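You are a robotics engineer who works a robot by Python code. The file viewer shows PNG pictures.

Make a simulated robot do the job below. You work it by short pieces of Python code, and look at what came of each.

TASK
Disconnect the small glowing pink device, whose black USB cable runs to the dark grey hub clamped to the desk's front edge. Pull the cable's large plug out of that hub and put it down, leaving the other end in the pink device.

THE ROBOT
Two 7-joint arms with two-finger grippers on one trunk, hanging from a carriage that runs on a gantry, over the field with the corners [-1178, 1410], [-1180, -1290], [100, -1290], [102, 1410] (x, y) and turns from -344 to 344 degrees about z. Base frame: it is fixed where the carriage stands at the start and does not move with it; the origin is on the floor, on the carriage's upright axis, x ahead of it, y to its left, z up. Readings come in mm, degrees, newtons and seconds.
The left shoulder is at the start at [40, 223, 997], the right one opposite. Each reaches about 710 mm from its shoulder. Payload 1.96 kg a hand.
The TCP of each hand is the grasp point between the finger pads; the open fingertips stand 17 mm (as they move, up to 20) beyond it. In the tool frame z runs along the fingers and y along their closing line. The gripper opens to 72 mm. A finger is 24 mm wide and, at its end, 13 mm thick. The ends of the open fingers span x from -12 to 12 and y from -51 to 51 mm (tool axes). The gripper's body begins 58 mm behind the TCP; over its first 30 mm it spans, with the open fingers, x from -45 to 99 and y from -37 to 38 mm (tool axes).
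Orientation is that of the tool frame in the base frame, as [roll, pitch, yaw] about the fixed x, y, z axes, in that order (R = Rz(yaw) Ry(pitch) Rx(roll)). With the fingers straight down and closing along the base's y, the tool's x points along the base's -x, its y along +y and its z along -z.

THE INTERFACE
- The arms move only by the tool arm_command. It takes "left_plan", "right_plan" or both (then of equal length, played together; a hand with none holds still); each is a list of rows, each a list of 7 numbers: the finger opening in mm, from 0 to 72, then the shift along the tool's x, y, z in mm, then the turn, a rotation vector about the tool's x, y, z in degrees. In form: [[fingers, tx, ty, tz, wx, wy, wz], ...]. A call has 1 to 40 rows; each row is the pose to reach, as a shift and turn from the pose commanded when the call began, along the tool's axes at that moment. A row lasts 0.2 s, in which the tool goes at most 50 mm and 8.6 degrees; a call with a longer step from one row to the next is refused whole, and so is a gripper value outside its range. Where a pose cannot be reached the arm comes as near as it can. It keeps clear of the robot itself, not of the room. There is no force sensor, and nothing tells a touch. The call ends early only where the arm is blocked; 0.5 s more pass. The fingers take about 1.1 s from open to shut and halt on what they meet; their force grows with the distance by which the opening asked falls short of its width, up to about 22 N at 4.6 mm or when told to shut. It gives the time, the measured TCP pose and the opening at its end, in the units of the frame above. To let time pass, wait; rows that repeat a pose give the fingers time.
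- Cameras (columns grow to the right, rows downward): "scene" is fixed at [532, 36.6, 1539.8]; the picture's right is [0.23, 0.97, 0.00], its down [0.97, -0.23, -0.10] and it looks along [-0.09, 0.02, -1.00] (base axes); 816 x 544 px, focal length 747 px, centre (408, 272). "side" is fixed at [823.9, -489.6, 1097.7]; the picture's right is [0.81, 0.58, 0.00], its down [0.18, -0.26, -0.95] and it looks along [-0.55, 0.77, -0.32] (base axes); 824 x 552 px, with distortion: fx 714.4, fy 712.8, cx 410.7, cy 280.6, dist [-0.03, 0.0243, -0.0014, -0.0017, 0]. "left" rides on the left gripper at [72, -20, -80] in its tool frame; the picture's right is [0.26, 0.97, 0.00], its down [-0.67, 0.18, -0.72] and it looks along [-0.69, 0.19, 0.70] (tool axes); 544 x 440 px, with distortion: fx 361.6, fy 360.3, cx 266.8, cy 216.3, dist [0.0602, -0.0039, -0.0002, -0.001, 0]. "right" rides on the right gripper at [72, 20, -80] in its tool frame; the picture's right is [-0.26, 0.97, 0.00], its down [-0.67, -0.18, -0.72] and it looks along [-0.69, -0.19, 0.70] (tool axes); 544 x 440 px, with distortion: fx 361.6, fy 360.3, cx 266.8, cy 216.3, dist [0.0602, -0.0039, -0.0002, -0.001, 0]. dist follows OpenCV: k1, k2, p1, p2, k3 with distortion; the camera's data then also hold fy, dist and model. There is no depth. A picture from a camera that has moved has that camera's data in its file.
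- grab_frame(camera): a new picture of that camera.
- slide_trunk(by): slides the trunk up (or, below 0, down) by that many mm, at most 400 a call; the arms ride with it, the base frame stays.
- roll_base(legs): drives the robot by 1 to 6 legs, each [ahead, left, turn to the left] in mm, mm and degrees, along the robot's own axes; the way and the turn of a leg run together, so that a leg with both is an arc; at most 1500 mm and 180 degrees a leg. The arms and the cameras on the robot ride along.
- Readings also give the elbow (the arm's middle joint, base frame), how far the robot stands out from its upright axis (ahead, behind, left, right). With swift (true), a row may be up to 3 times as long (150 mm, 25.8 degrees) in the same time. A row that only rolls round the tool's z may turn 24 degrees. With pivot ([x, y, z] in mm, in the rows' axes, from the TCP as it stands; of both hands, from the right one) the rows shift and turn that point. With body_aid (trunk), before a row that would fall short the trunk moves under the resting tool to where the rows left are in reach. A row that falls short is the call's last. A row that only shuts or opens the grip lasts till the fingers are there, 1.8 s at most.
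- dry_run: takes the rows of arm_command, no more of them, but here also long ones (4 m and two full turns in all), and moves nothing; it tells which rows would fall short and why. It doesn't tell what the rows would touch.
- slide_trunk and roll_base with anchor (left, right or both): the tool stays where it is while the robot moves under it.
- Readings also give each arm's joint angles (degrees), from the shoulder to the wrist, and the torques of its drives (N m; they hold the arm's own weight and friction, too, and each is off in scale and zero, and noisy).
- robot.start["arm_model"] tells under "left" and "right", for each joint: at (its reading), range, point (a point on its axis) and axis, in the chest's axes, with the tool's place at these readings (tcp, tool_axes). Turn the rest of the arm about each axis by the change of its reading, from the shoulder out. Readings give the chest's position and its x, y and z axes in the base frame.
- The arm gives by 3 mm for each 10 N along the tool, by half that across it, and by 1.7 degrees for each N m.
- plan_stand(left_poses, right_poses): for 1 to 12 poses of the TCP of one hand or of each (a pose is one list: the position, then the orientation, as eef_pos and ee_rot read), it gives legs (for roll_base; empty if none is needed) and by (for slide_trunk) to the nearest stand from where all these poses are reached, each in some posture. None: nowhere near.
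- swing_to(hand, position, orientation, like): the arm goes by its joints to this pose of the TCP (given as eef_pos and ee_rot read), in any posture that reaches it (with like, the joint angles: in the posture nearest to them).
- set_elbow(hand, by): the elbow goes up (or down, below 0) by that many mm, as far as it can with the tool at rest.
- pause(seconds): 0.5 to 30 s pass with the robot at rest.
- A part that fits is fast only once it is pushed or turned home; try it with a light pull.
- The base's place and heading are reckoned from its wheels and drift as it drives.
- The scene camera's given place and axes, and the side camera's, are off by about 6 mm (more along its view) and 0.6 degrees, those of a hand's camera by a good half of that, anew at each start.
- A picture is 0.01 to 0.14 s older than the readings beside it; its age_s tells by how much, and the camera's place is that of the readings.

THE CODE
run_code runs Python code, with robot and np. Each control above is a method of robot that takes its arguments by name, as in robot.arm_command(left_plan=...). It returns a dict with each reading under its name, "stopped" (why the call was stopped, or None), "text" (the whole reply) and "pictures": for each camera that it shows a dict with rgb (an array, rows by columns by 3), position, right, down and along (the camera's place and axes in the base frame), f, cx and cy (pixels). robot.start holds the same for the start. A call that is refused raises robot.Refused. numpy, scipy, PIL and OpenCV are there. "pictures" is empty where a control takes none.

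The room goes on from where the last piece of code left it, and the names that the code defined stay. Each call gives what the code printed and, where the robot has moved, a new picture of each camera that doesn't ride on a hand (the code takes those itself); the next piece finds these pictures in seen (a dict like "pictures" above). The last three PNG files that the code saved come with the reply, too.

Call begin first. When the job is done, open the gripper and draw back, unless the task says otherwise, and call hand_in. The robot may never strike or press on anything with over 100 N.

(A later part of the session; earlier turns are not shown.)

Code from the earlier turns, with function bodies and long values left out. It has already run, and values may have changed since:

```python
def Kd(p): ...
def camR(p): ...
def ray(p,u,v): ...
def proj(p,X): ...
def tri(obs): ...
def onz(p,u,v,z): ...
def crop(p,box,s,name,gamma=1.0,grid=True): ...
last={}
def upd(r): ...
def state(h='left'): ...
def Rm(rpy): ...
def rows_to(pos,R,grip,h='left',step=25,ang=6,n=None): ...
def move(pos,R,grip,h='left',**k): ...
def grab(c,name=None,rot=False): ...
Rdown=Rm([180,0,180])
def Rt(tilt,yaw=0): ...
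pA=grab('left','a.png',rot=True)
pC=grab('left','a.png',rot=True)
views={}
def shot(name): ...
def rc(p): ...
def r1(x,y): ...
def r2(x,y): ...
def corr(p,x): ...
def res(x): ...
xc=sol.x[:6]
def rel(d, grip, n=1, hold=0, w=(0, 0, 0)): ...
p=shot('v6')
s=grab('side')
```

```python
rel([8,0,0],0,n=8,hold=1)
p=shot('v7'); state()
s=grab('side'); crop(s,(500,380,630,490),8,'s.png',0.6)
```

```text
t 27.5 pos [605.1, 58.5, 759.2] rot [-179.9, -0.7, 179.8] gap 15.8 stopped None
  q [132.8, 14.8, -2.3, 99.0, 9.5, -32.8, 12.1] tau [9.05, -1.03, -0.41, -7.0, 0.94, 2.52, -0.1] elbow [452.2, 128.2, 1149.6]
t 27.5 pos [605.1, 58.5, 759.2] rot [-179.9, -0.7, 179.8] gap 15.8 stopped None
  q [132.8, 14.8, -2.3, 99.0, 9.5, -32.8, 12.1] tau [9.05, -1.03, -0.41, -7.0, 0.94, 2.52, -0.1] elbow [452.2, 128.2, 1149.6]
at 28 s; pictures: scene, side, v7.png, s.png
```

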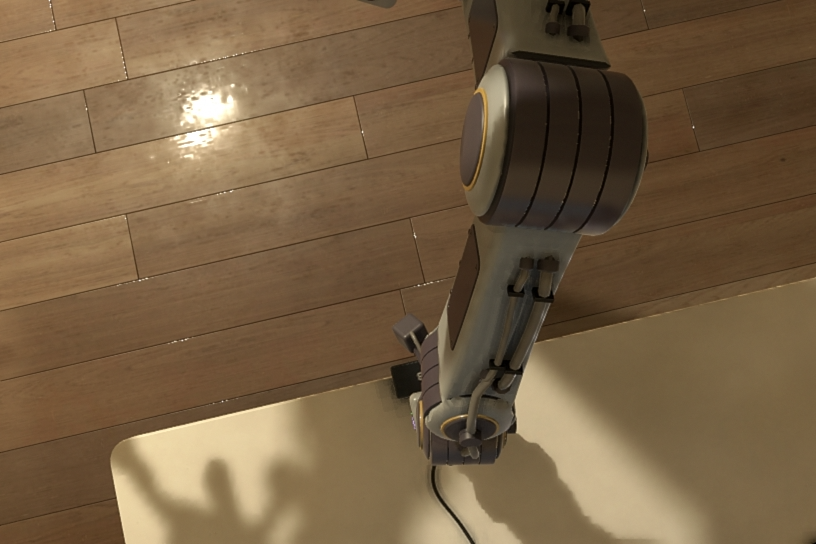

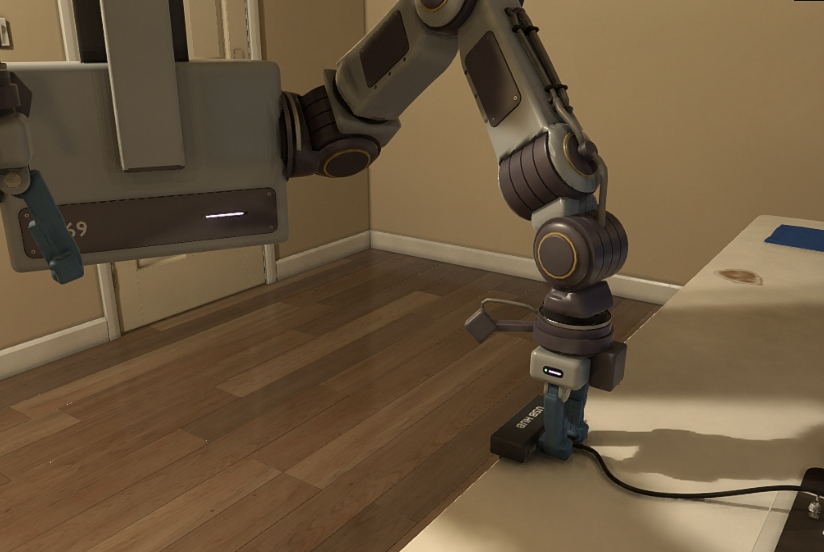

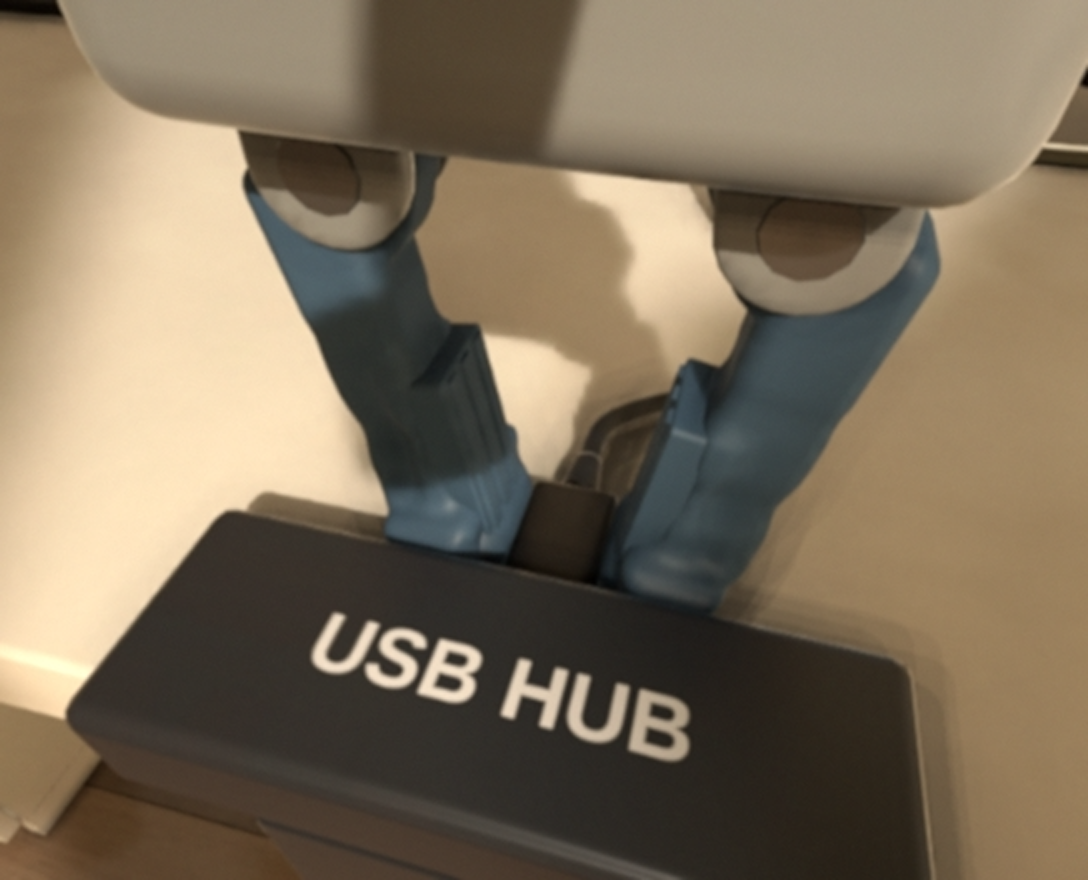

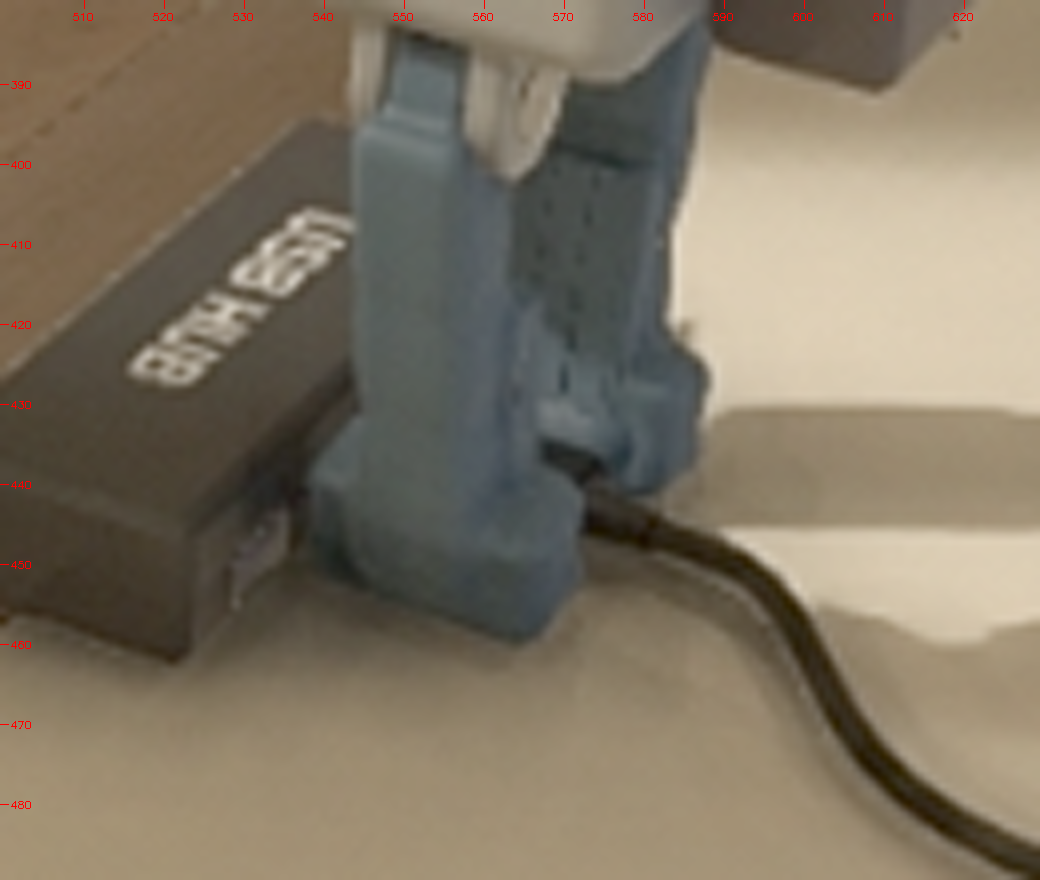

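```python
rel([7,0.7,0.8],0,n=7,hold=1)
p=shot('v8'); state()
s=grab('side'); crop(s,(500,380,630,490),8,'s.png',0.6)
```

```text
t 29.7 pos [618.9, 60.5, 762.1] rot [-179.9, 0.1, 179.9] gap 16.6 stopped None
  q [131.9, 14.9, -2.6, 96.4, 9.4, -33.7, 11.6] tau [7.96, -1.13, 1.88, -3.48, -0.05, 0.0, -0.09] elbow [455.4, 127.9, 1144.7]
t 29.7 pos [618.9, 60.5, 762.1] rot [-179.9, 0.1, 179.9] gap 16.6 stopped None
  q [131.9, 14.9, -2.6, 96.4, 9.4, -33.7, 11.6] tau [7.96, -1.13, 1.88, -3.48, -0.05, 0.0, -0.09] elbow [455.4, 127.9, 1144.7]
at 30 s; pictures: scene, side, v8.png, s.png
```

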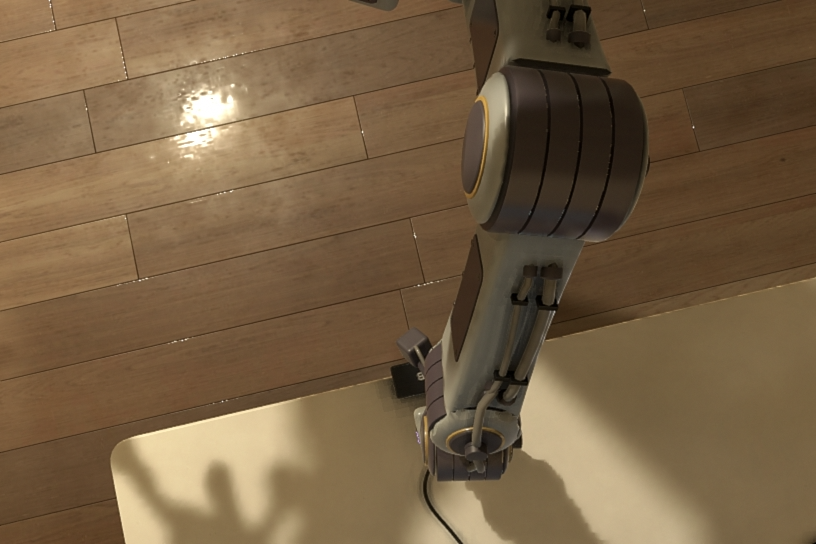

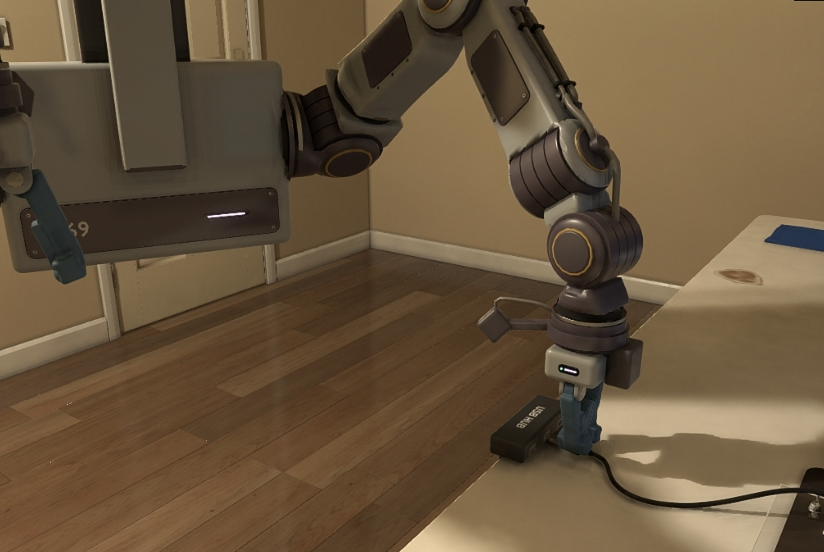

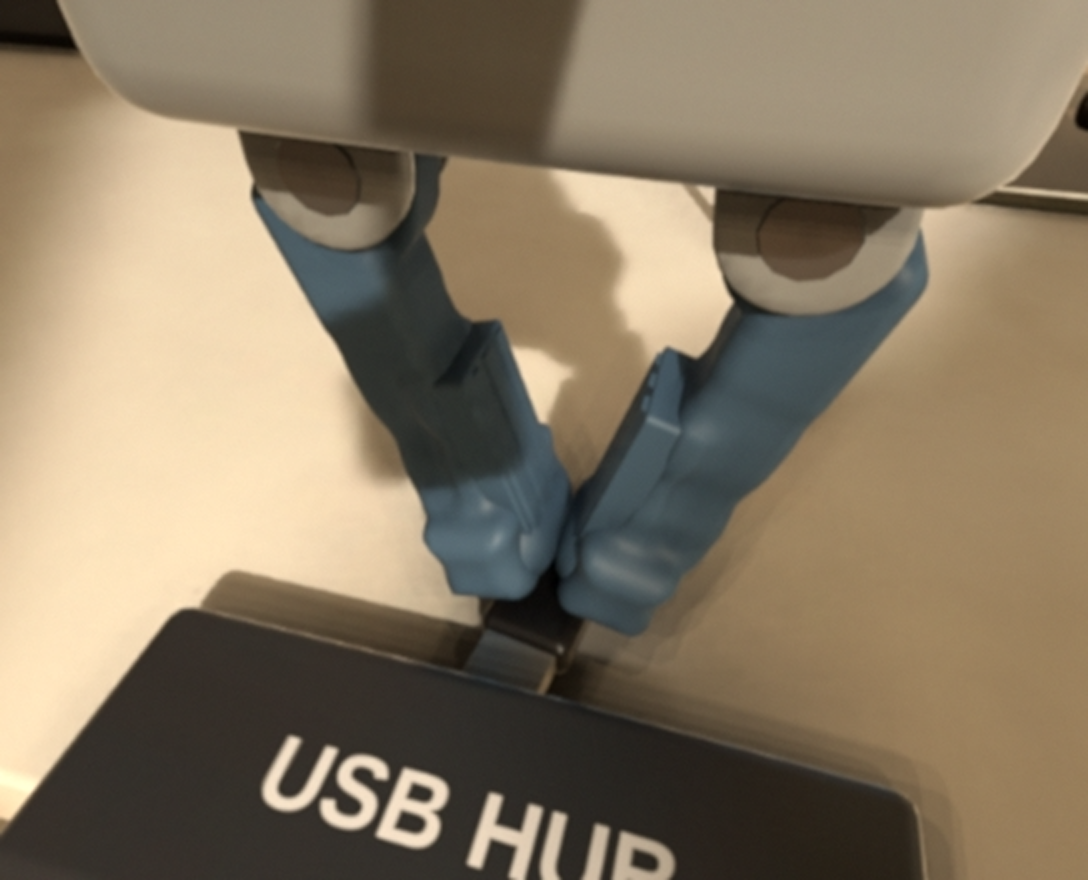

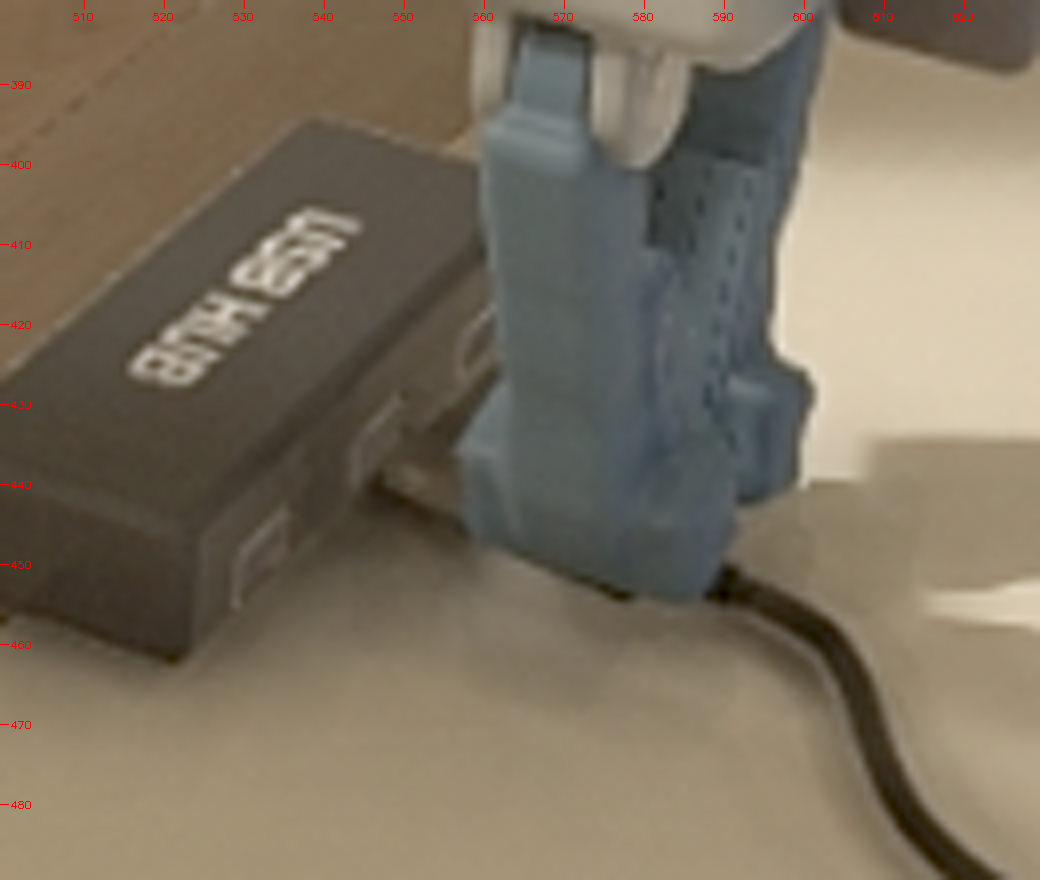

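```python
print(robot.pause(seconds=0.5)['left_finger_gap'])
rel([0,0,3],0,n=1,hold=1)
rel([0,0,0],40,n=1,hold=1)
rel([0,0,45],50,n=5)
p=shot('v9'); state()
s=grab('side'); crop(s,(500,380,660,510),6,'s.png',0.6)
```

```text
0.0
t 31.3 pos [619.2, 60.4, 765.7] rot [-179.9, 0.2, 179.9] gap 0.0 stopped None
  q [132.4, 14.9, -2.7, 96.6, 9.5, -34.0, 11.5] tau [7.83, -1.54, 1.61, -2.49, 0.11, -0.31, -0.11] elbow [455.1, 128.5, 1144.3]
t 32.5 pos [618.9, 60.7, 765.3] rot [-179.9, 0.1, 179.9] gap 39.9 stopped None
  q [132.4, 14.9, -2.7, 96.5, 9.5, -34.1, 11.5] tau [8.24, -1.46, 2.08, -3.32, -0.01, -0.03, -0.05] elbow [455.1, 128.5, 1144.3]
t 34.0 pos [617.8, 60.8, 809.8] rot [-179.9, 0.2, 179.9] gap 50.1 stopped None
  q [139.7, 13.8, -3.5, 97.8, 10.6, -40.0, 11.2] tau [8.24, -1.95, 2.29, -4.05, 0.06, -0.11, -0.07] elbow [434.7, 137.7, 1175.3]
t 34.0 pos [617.8, 60.8, 809.8] rot [-179.9, 0.2, 179.9] gap 50.1 stopped None
  q [139.7, 13.8, -3.5, 97.8, 10.6, -40.0, 11.2] tau [8.24, -1.95, 2.29, -4.05, 0.06, -0.11, -0.07] elbow [434.7, 137.7, 1175.3]
at 35 s; pictures: scene, side, v9.png, s.png
```

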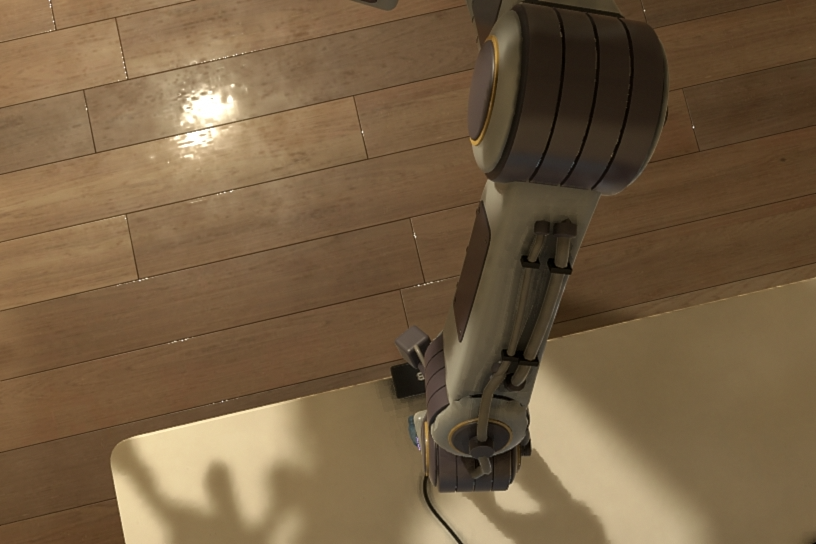

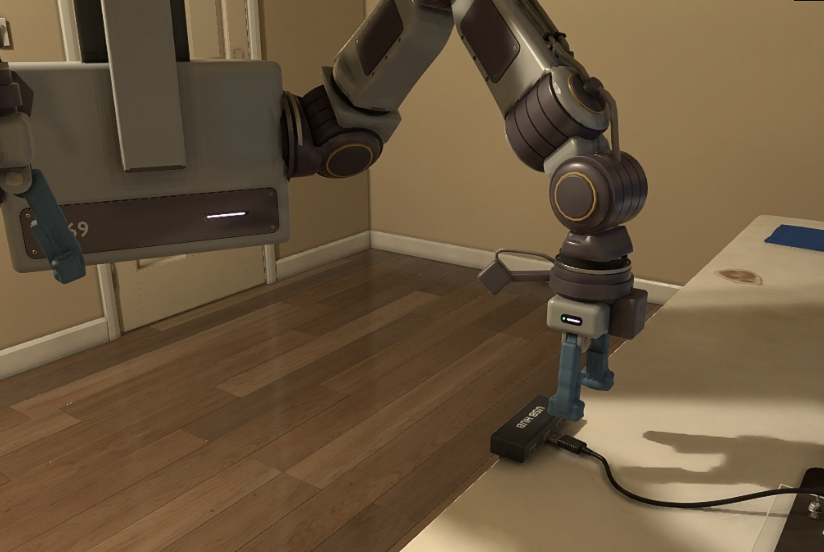

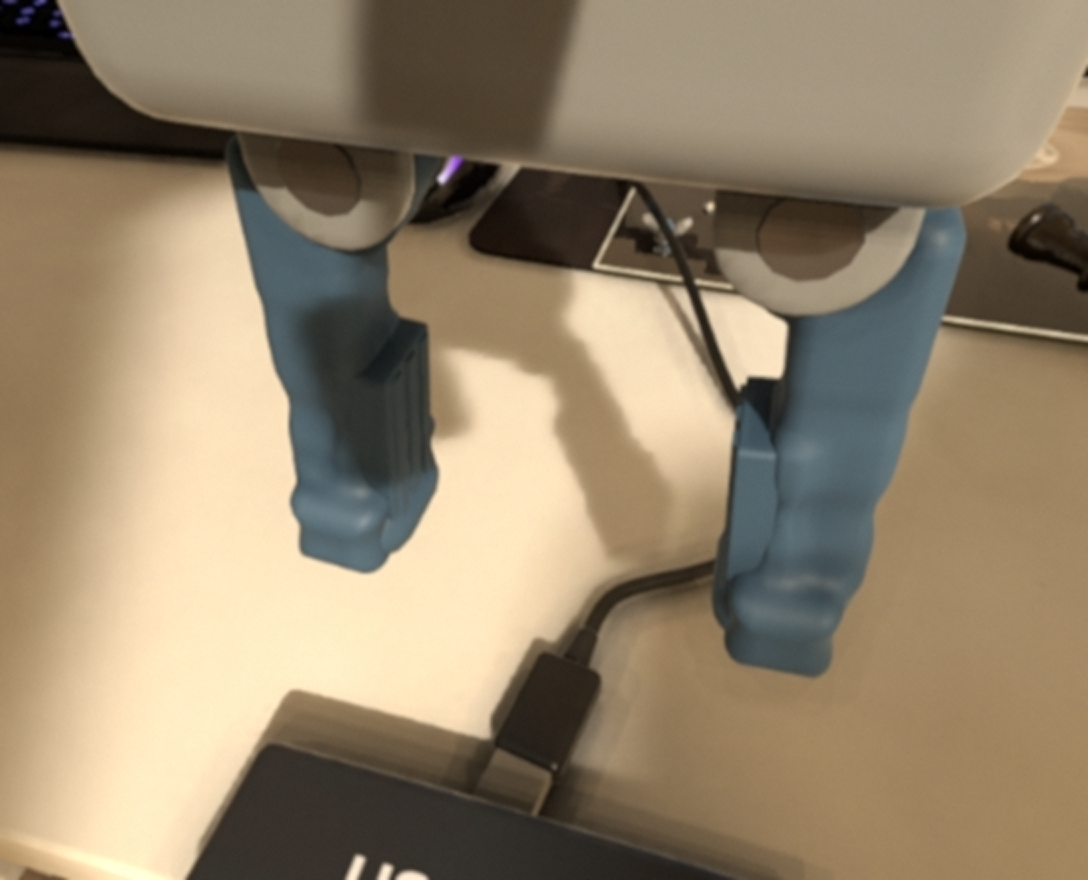

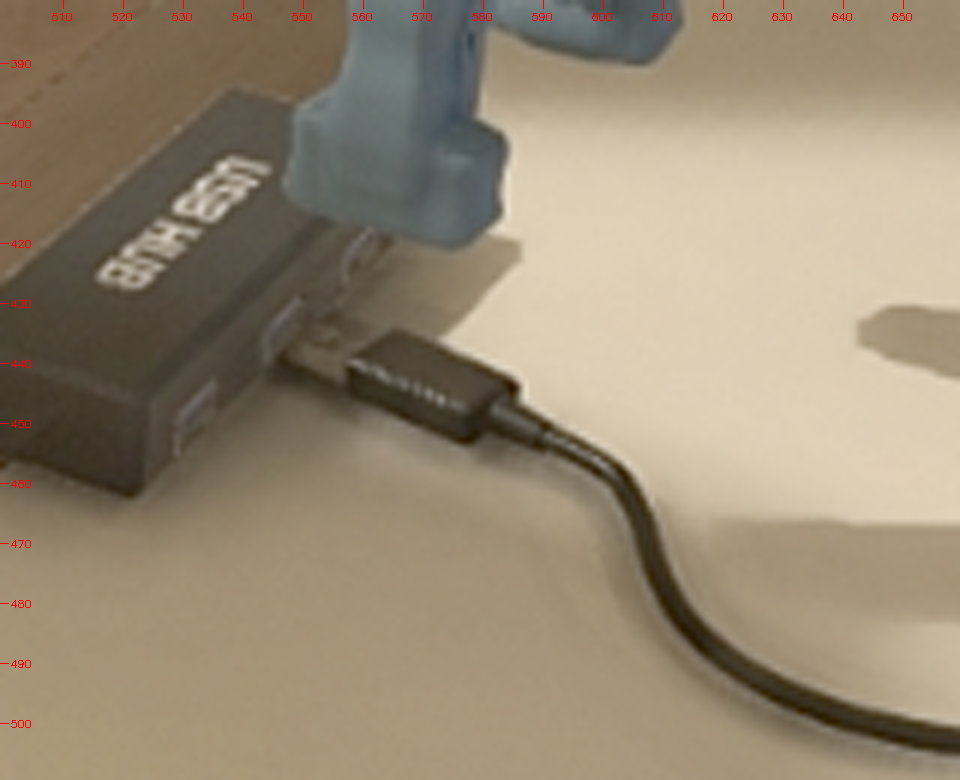

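```python
q=corr(views['v9'],xc)
c=[onz(q,*r2(*u),741.5) for u in [(541,652),(601,673),(495,740),(556,768)]]
print(np.array(c)); ctr=np.mean(c,0); ax=(c[0]+c[1]-c[2]-c[3])/2
print(ctr,np.degrees(np.arctan2(ax[1],ax[0])))
print('hub corner',onz(q,*r2(265,741),751.4))
# pink device baseline
print(tri([(corr(pA,xc),*r2(432,590)),(corr(pC,xc),*r2(636,232))]), onz(corr(pC,xc),*r2(636,232),740), onz(corr(pA,xc),*r2(432,590),740))
crop(rc(pC),(280,70,380,180),8,'c.png',0.8)
```

```text
[[622.9  65.9 741.5]
 [621.5  51.8 741.5]
 [601.4  69.6 741.5]
 [599.3  56.1 741.5]]
[611.3  60.8 741.5] -10.443423666959744
hub corner [586.3 109.9 751.4]
(array([893.6,  96.4, 733.7]), [0.4, 0.4]) [881.4  94.4 740. ] [884.2  95.  740. ]
at 35 s; pictures: c.png
```

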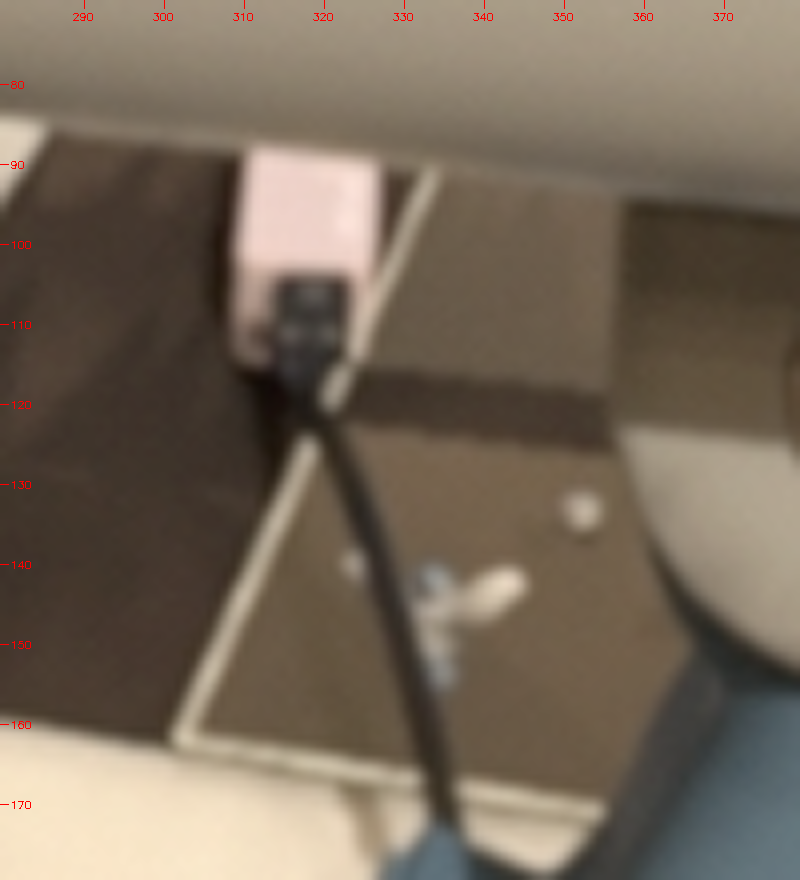

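```python
move([600,62,849],Rdown,44,step=15)
p=shot('v10')
crop(rc(p),(280,70,380,180),8,'c.png',0.8)
```

```text
t 35.6 pos [599.5, 62.6, 850.0] rot [-179.8, 0.0, 179.9] gap 43.9 stopped None
  q [148.1, 12.7, -3.8, 102.7, 11.8, -43.7, 11.6] tau [7.49, -2.0, 2.23, -4.09, 0.02, -0.1, -0.1] elbow [405.8, 142.6, 1199.8]
at 36 s; pictures: scene, side, v10.png, c.png
```

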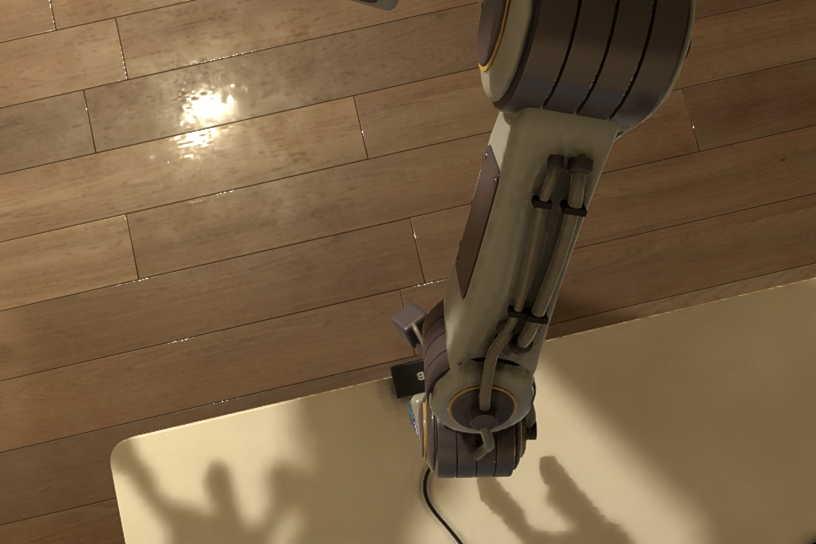

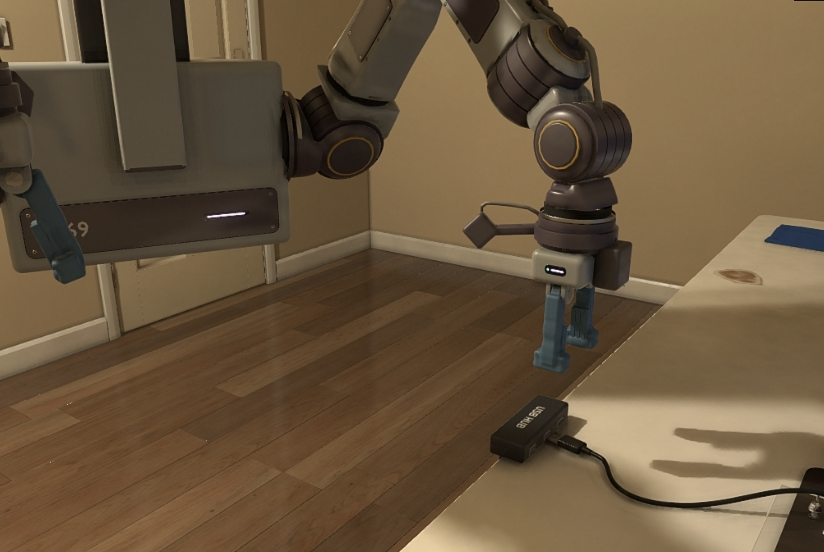

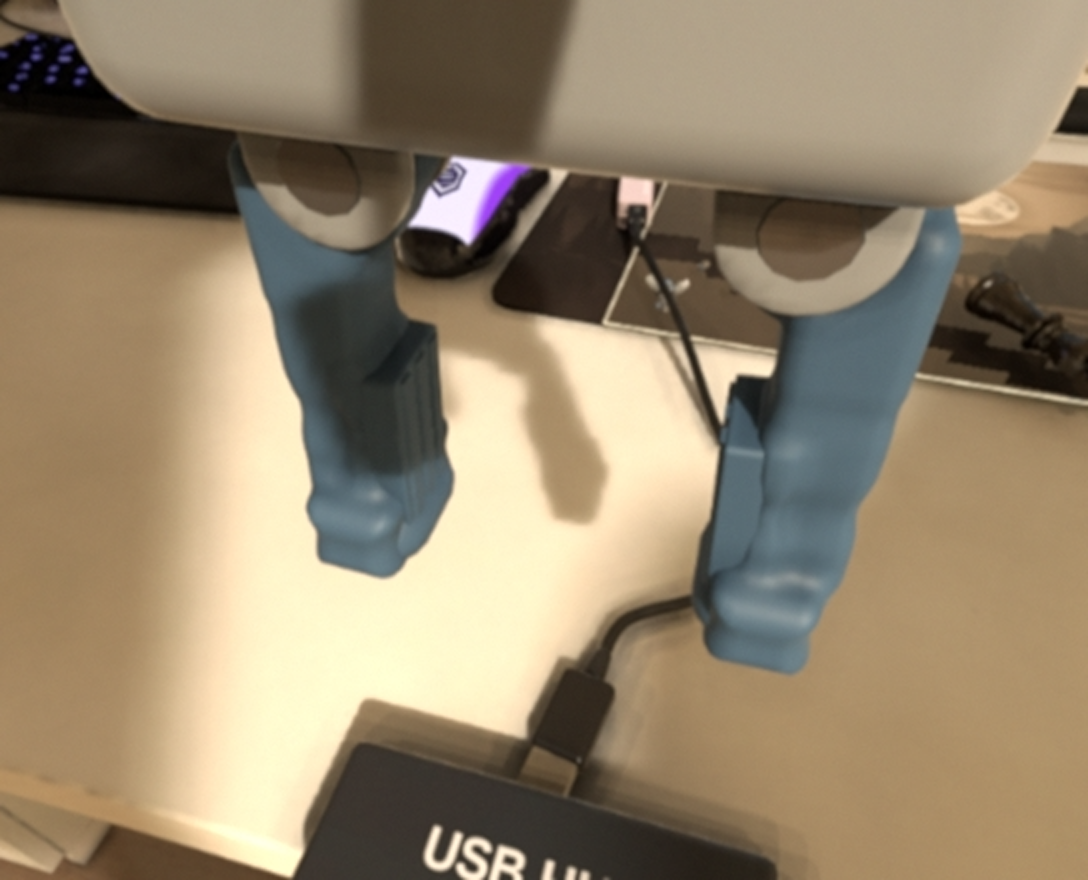

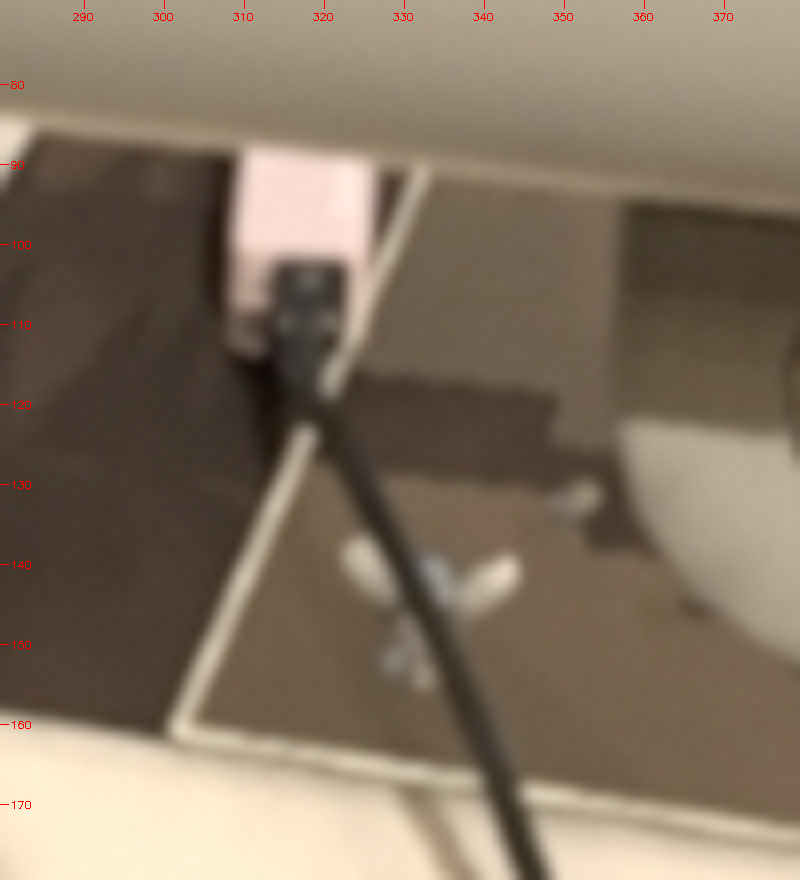

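```python
move([612,60.5,790],Rt(0,-10),28,step=15)
move([612,60.5,762],Rt(0,-10),28,step=6)
p=shot('v11'); state()
s=grab('side'); crop(s,(520,390,650,500),8,'s.png',0.6)
```

```text
t 37.6 pos [612.4, 59.8, 790.0] rot [179.9, -0.4, 170.1] gap 28.0 stopped None
  q [136.9, 12.7, -4.5, 98.6, 7.9, -37.3, 3.2] tau [7.85, -1.75, 1.79, -3.22, -0.1, 0.05, -0.11] elbow [439.9, 130.6, 1162.0]
t 39.0 pos [612.3, 60.1, 761.6] rot [179.7, 0.2, 170.1] gap 28.0 stopped None
  q [132.4, 13.4, -4.1, 98.0, 7.3, -33.0, 3.3] tau [7.88, -1.11, 1.68, -3.34, -0.05, 0.07, -0.07] elbow [448.7, 123.5, 1144.4]
t 39.0 pos [612.3, 60.1, 761.6] rot [179.7, 0.2, 170.1] gap 28.0 stopped None
  q [132.4, 13.4, -4.1, 98.0, 7.3, -33.0, 3.3] tau [7.88, -1.11, 1.68, -3.34, -0.05, 0.07, -0.07] elbow [448.7, 123.5, 1144.4]
at 40 s; pictures: scene, side, v11.png, s.png
```

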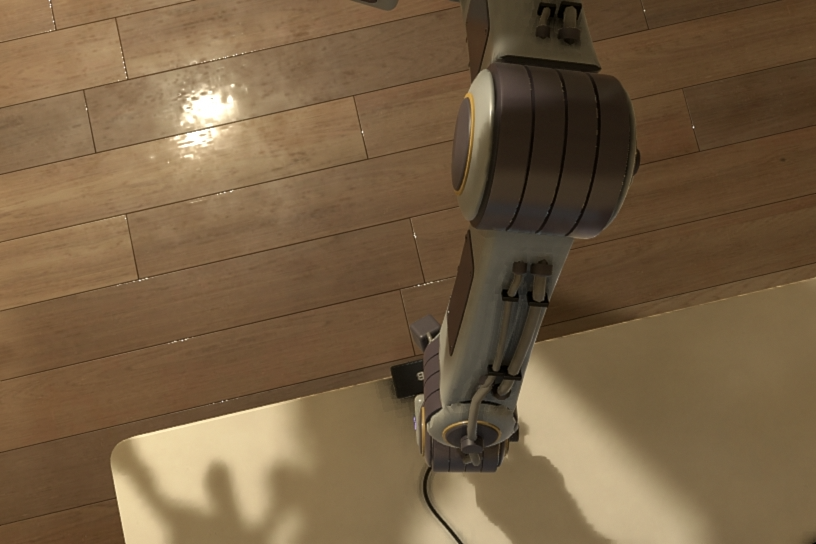

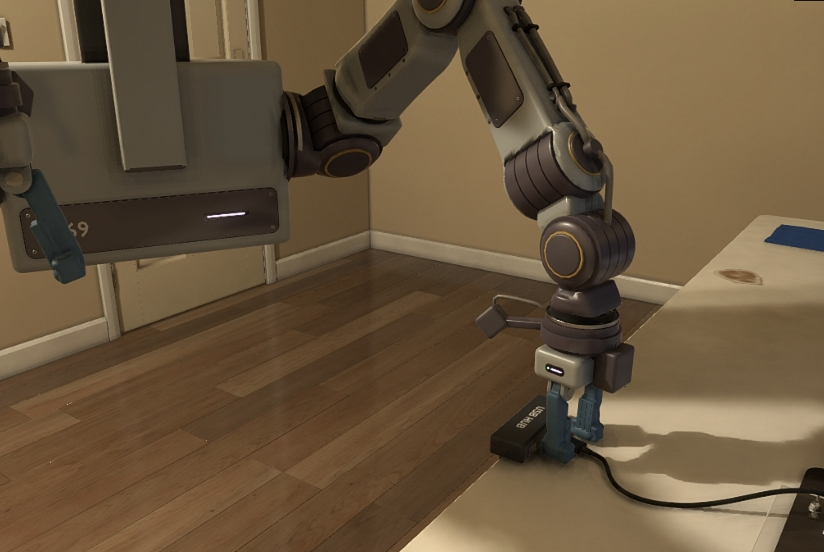

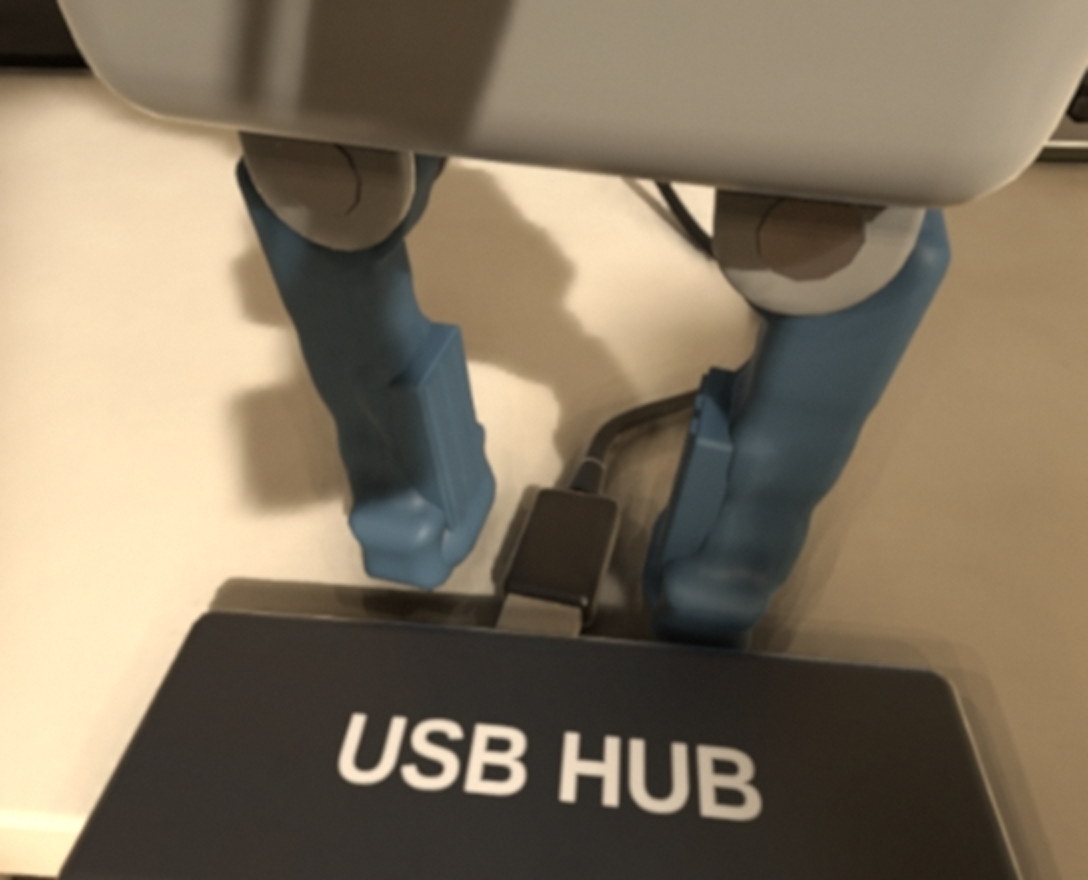

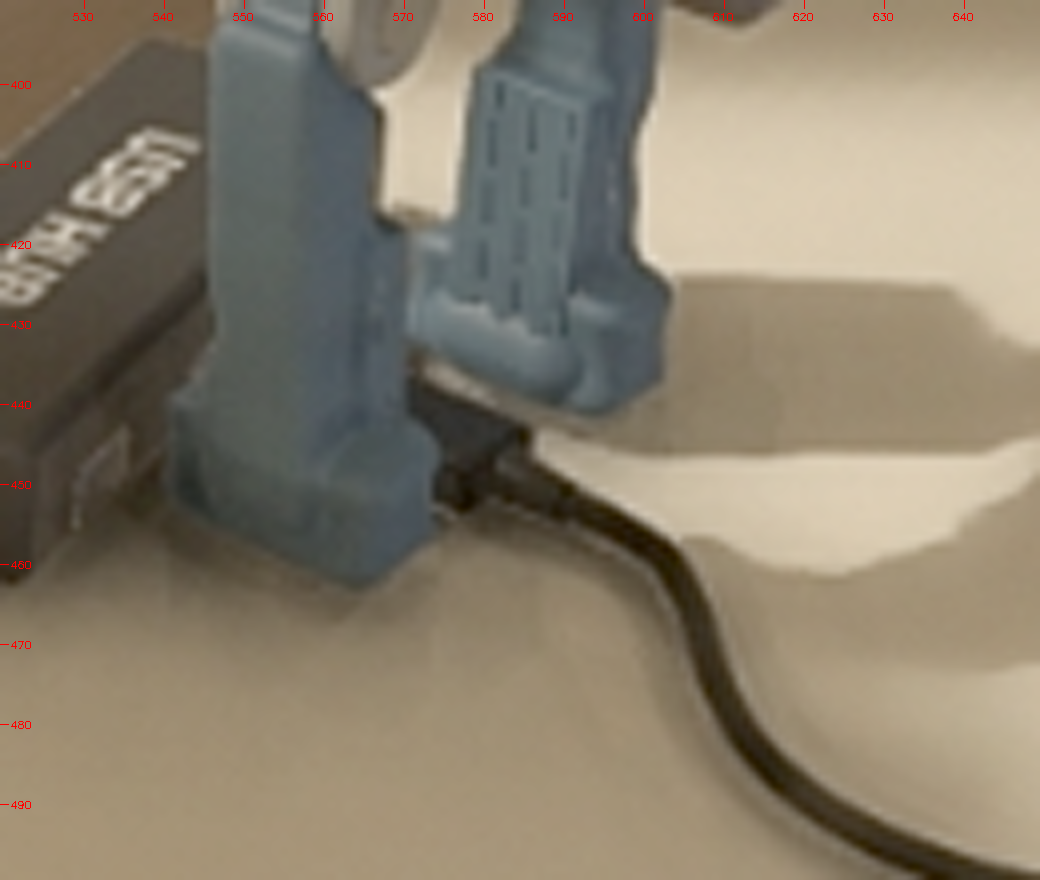

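```python
rel([0,0,0],22,n=1)
def tau(n=4):
    return np.mean([robot.pause(seconds=0.5)['left_joint torques'] for _ in range(n)],0)
rel([0,0,-1],22,n=1)
t0=tau(); print('base',np.round(t0,2).tolist())
for i in range(6):
    rel([0,0,-1],22,n=1)
    t=tau(3); print(i,np.round(t-t0,2).tolist())
    if t[0]-t0[0]<-0.7: break
p=shot('v12')
s=grab('side'); crop(s,(520,390,650,500),8,'s.png',0.6)
```

```text
t 40.1 pos [612.2, 60.3, 761.5] rot [179.7, 0.2, 170.2] gap 22.0 stopped None
  q [132.4, 13.4, -4.1, 98.0, 7.3, -33.0, 3.3] tau [8.05, -1.28, 1.79, -3.26, 0.04, -0.03, -0.08] elbow [448.7, 123.5, 1144.4]
t 40.6 pos [612.7, 59.9, 760.7] rot [179.7, 0.2, 170.2] gap 22.0 stopped None
  q [132.2, 13.3, -4.0, 98.0, 7.3, -32.9, 3.5] tau [7.79, -1.74, 2.03, -3.3, 0.05, 0.04, -0.05] elbow [452.3, 125.2, 1147.1]
base [8.16, -1.37, 1.8, -3.17, 0.01, -0.02, -0.08]
t 43.1 pos [611.8, 60.7, 760.1] rot [179.7, 0.2, 170.2] gap 22.0 stopped None
  q [132.1, 13.4, -4.0, 97.9, 7.3, -32.8, 3.3] tau [7.74, -1.06, 1.51, -3.45, -0.11, 0.08, -0.11] elbow [451.7, 121.5, 1145.5]
0 [-0.22, 0.01, -0.13, -0.04, 0.06, 0.04, 0.01]
t 44.8 pos [611.8, 60.7, 760.1] rot [179.7, 0.2, 170.2] gap 22.0 stopped None
  q [132.1, 13.4, -4.1, 97.9, 7.2, -32.8, 3.3] tau [7.33, -1.08, 1.62, -3.33, 0.01, 0.18, -0.05] elbow [451.7, 121.5, 1145.5]
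1 [-0.59, 0.09, -0.12, 0.11, 0.09, 0.17, 0.02]
t 46.7 pos [611.8, 60.7, 760.0] rot [179.8, 0.2, 170.1] gap 21.8 stopped None
  q [132.1, 13.5, -4.0, 97.9, 7.2, -32.7, 3.3] tau [6.57, -1.03, 1.6, -3.01, 0.05, 0.38, -0.06] elbow [451.7, 121.5, 1145.5]
2 [-1.22, 0.12, -0.32, 0.28, 0.1, 0.34, -0.01]
at 49 s; pictures: scene, side, v12.png, s.png
```

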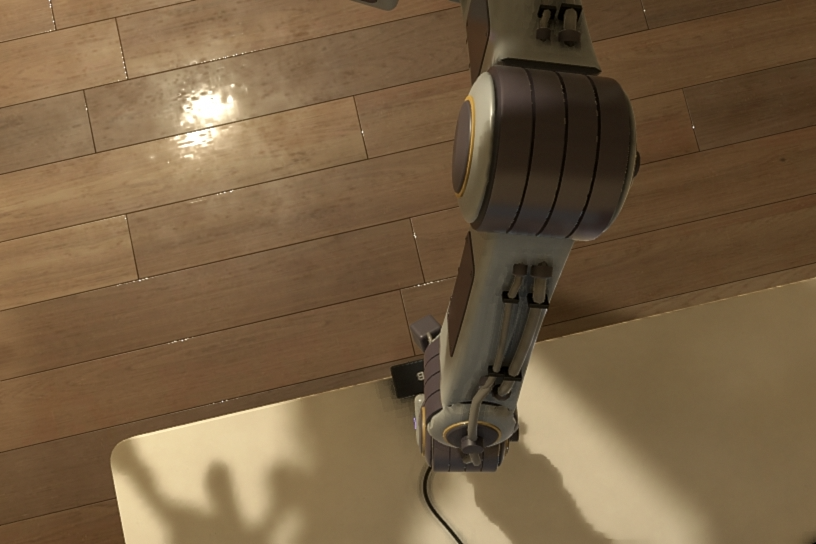

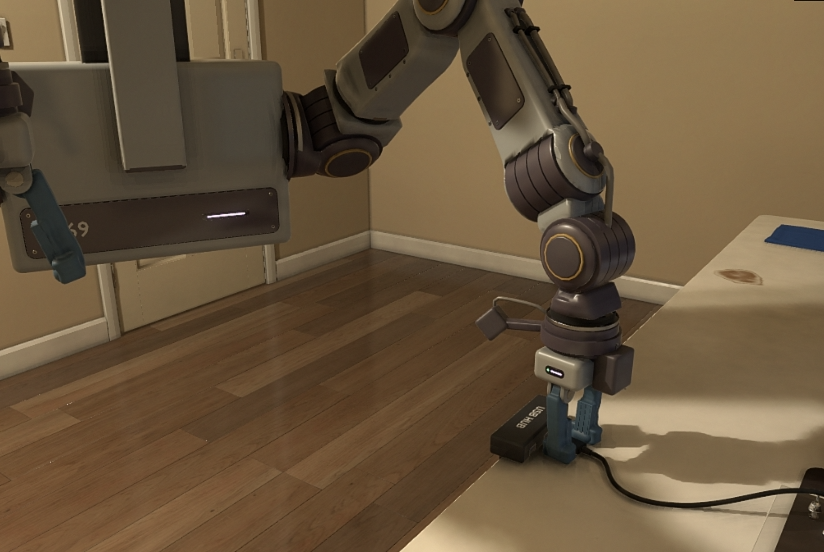

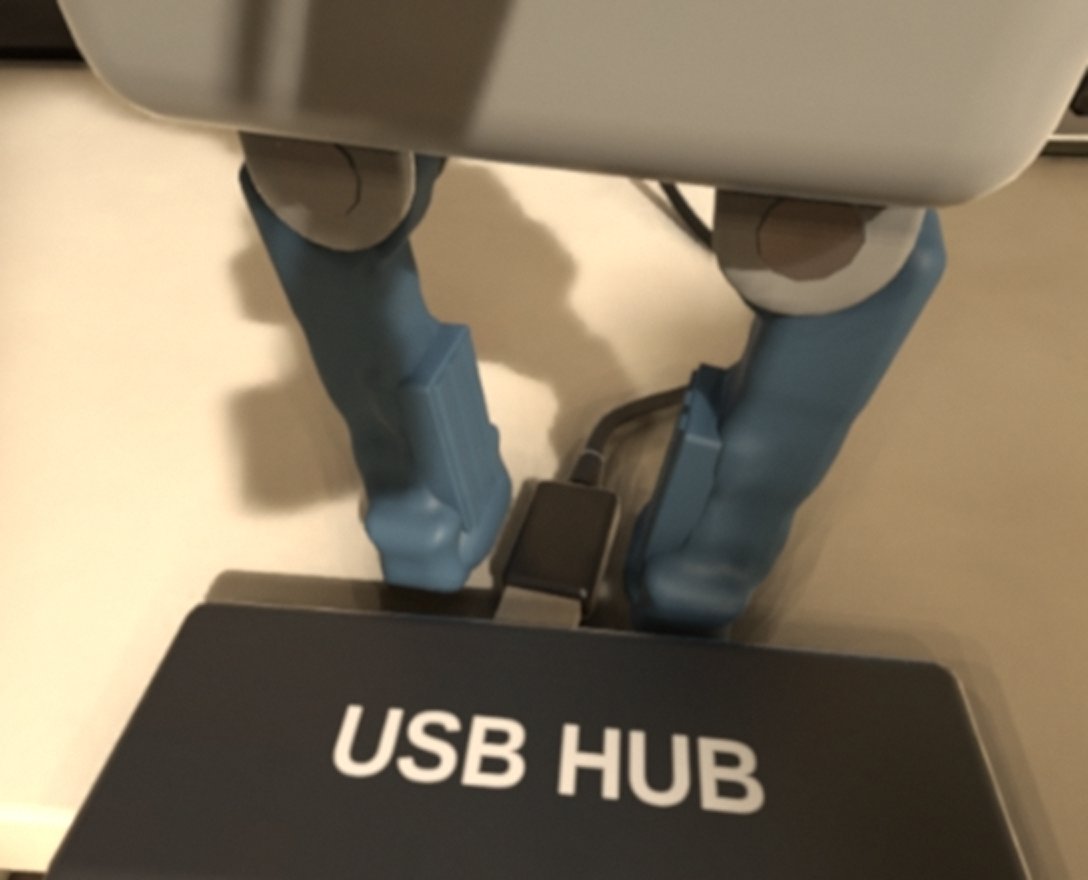

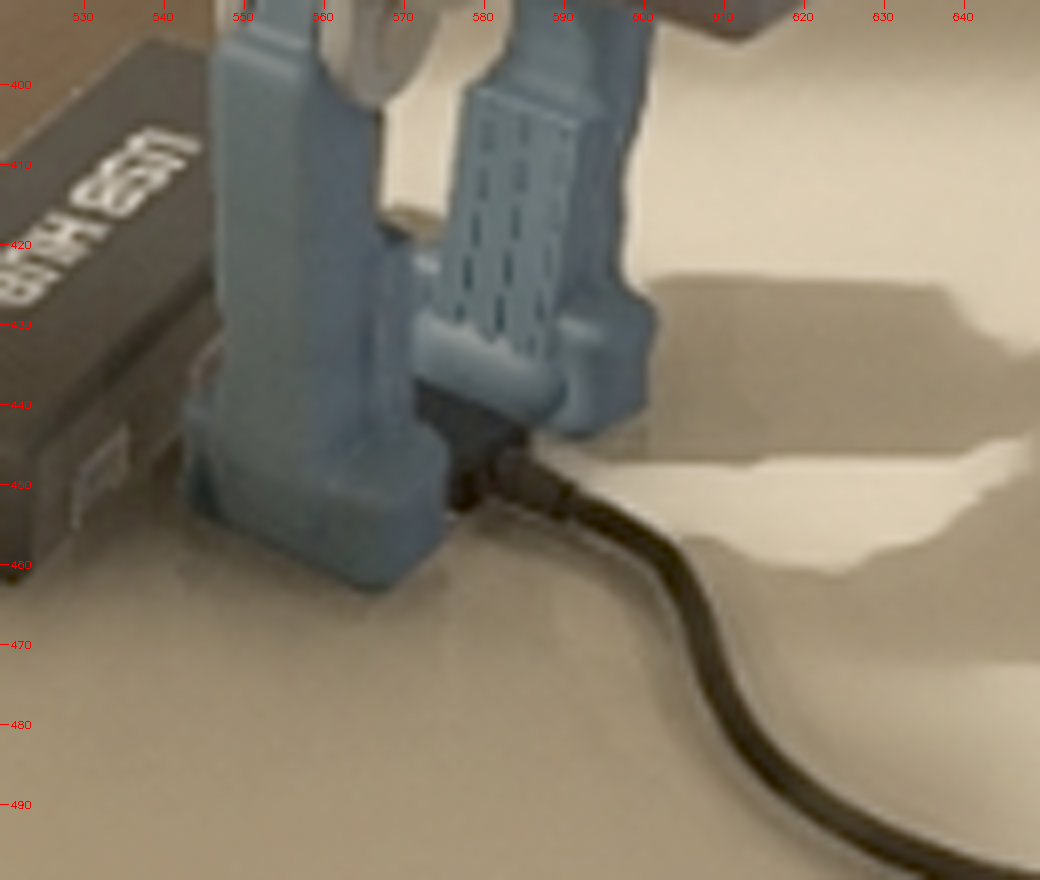

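```python
rel([0,0,2.3],22,n=1,hold=1)
rel([0,0,0],14,n=1,hold=3)
print(np.round(tau(3)-t0,2).tolist())
p=shot('v13'); state()
s=grab('side'); crop(s,(520,390,650,500),8,'s.png',0.6)
```

```text
t 49.2 pos [611.8, 60.7, 760.0] rot [179.8, 0.1, 170.1] gap 22.1 stopped None
  q [132.1, 13.5, -4.0, 97.9, 7.2, -32.8, 3.3] tau [8.22, -1.83, 1.81, -3.34, 0.12, -0.05, -0.01] elbow [451.7, 121.5, 1145.5]
t 50.4 pos [611.8, 60.6, 760.1] rot [179.7, 0.2, 170.1] gap 15.6 stopped None
  q [132.1, 13.4, -4.0, 97.9, 7.2, -32.8, 3.3] tau [8.11, -1.42, 1.81, -3.29, 0.0, -0.07, -0.1] elbow [451.7, 121.5, 1145.5]
[0.02, -0.04, -0.07, -0.11, -0.02, -0.02, -0.01]
t 50.4 pos [611.8, 60.6, 760.1] rot [179.7, 0.2, 170.1] gap 15.6 stopped None
  q [132.1, 13.4, -4.0, 97.9, 7.2, -32.8, 3.3] tau [8.11, -1.42, 1.81, -3.29, 0.0, -0.07, -0.1] elbow [451.7, 121.5, 1145.5]
at 52 s; pictures: scene, side, v13.png, s.png
```

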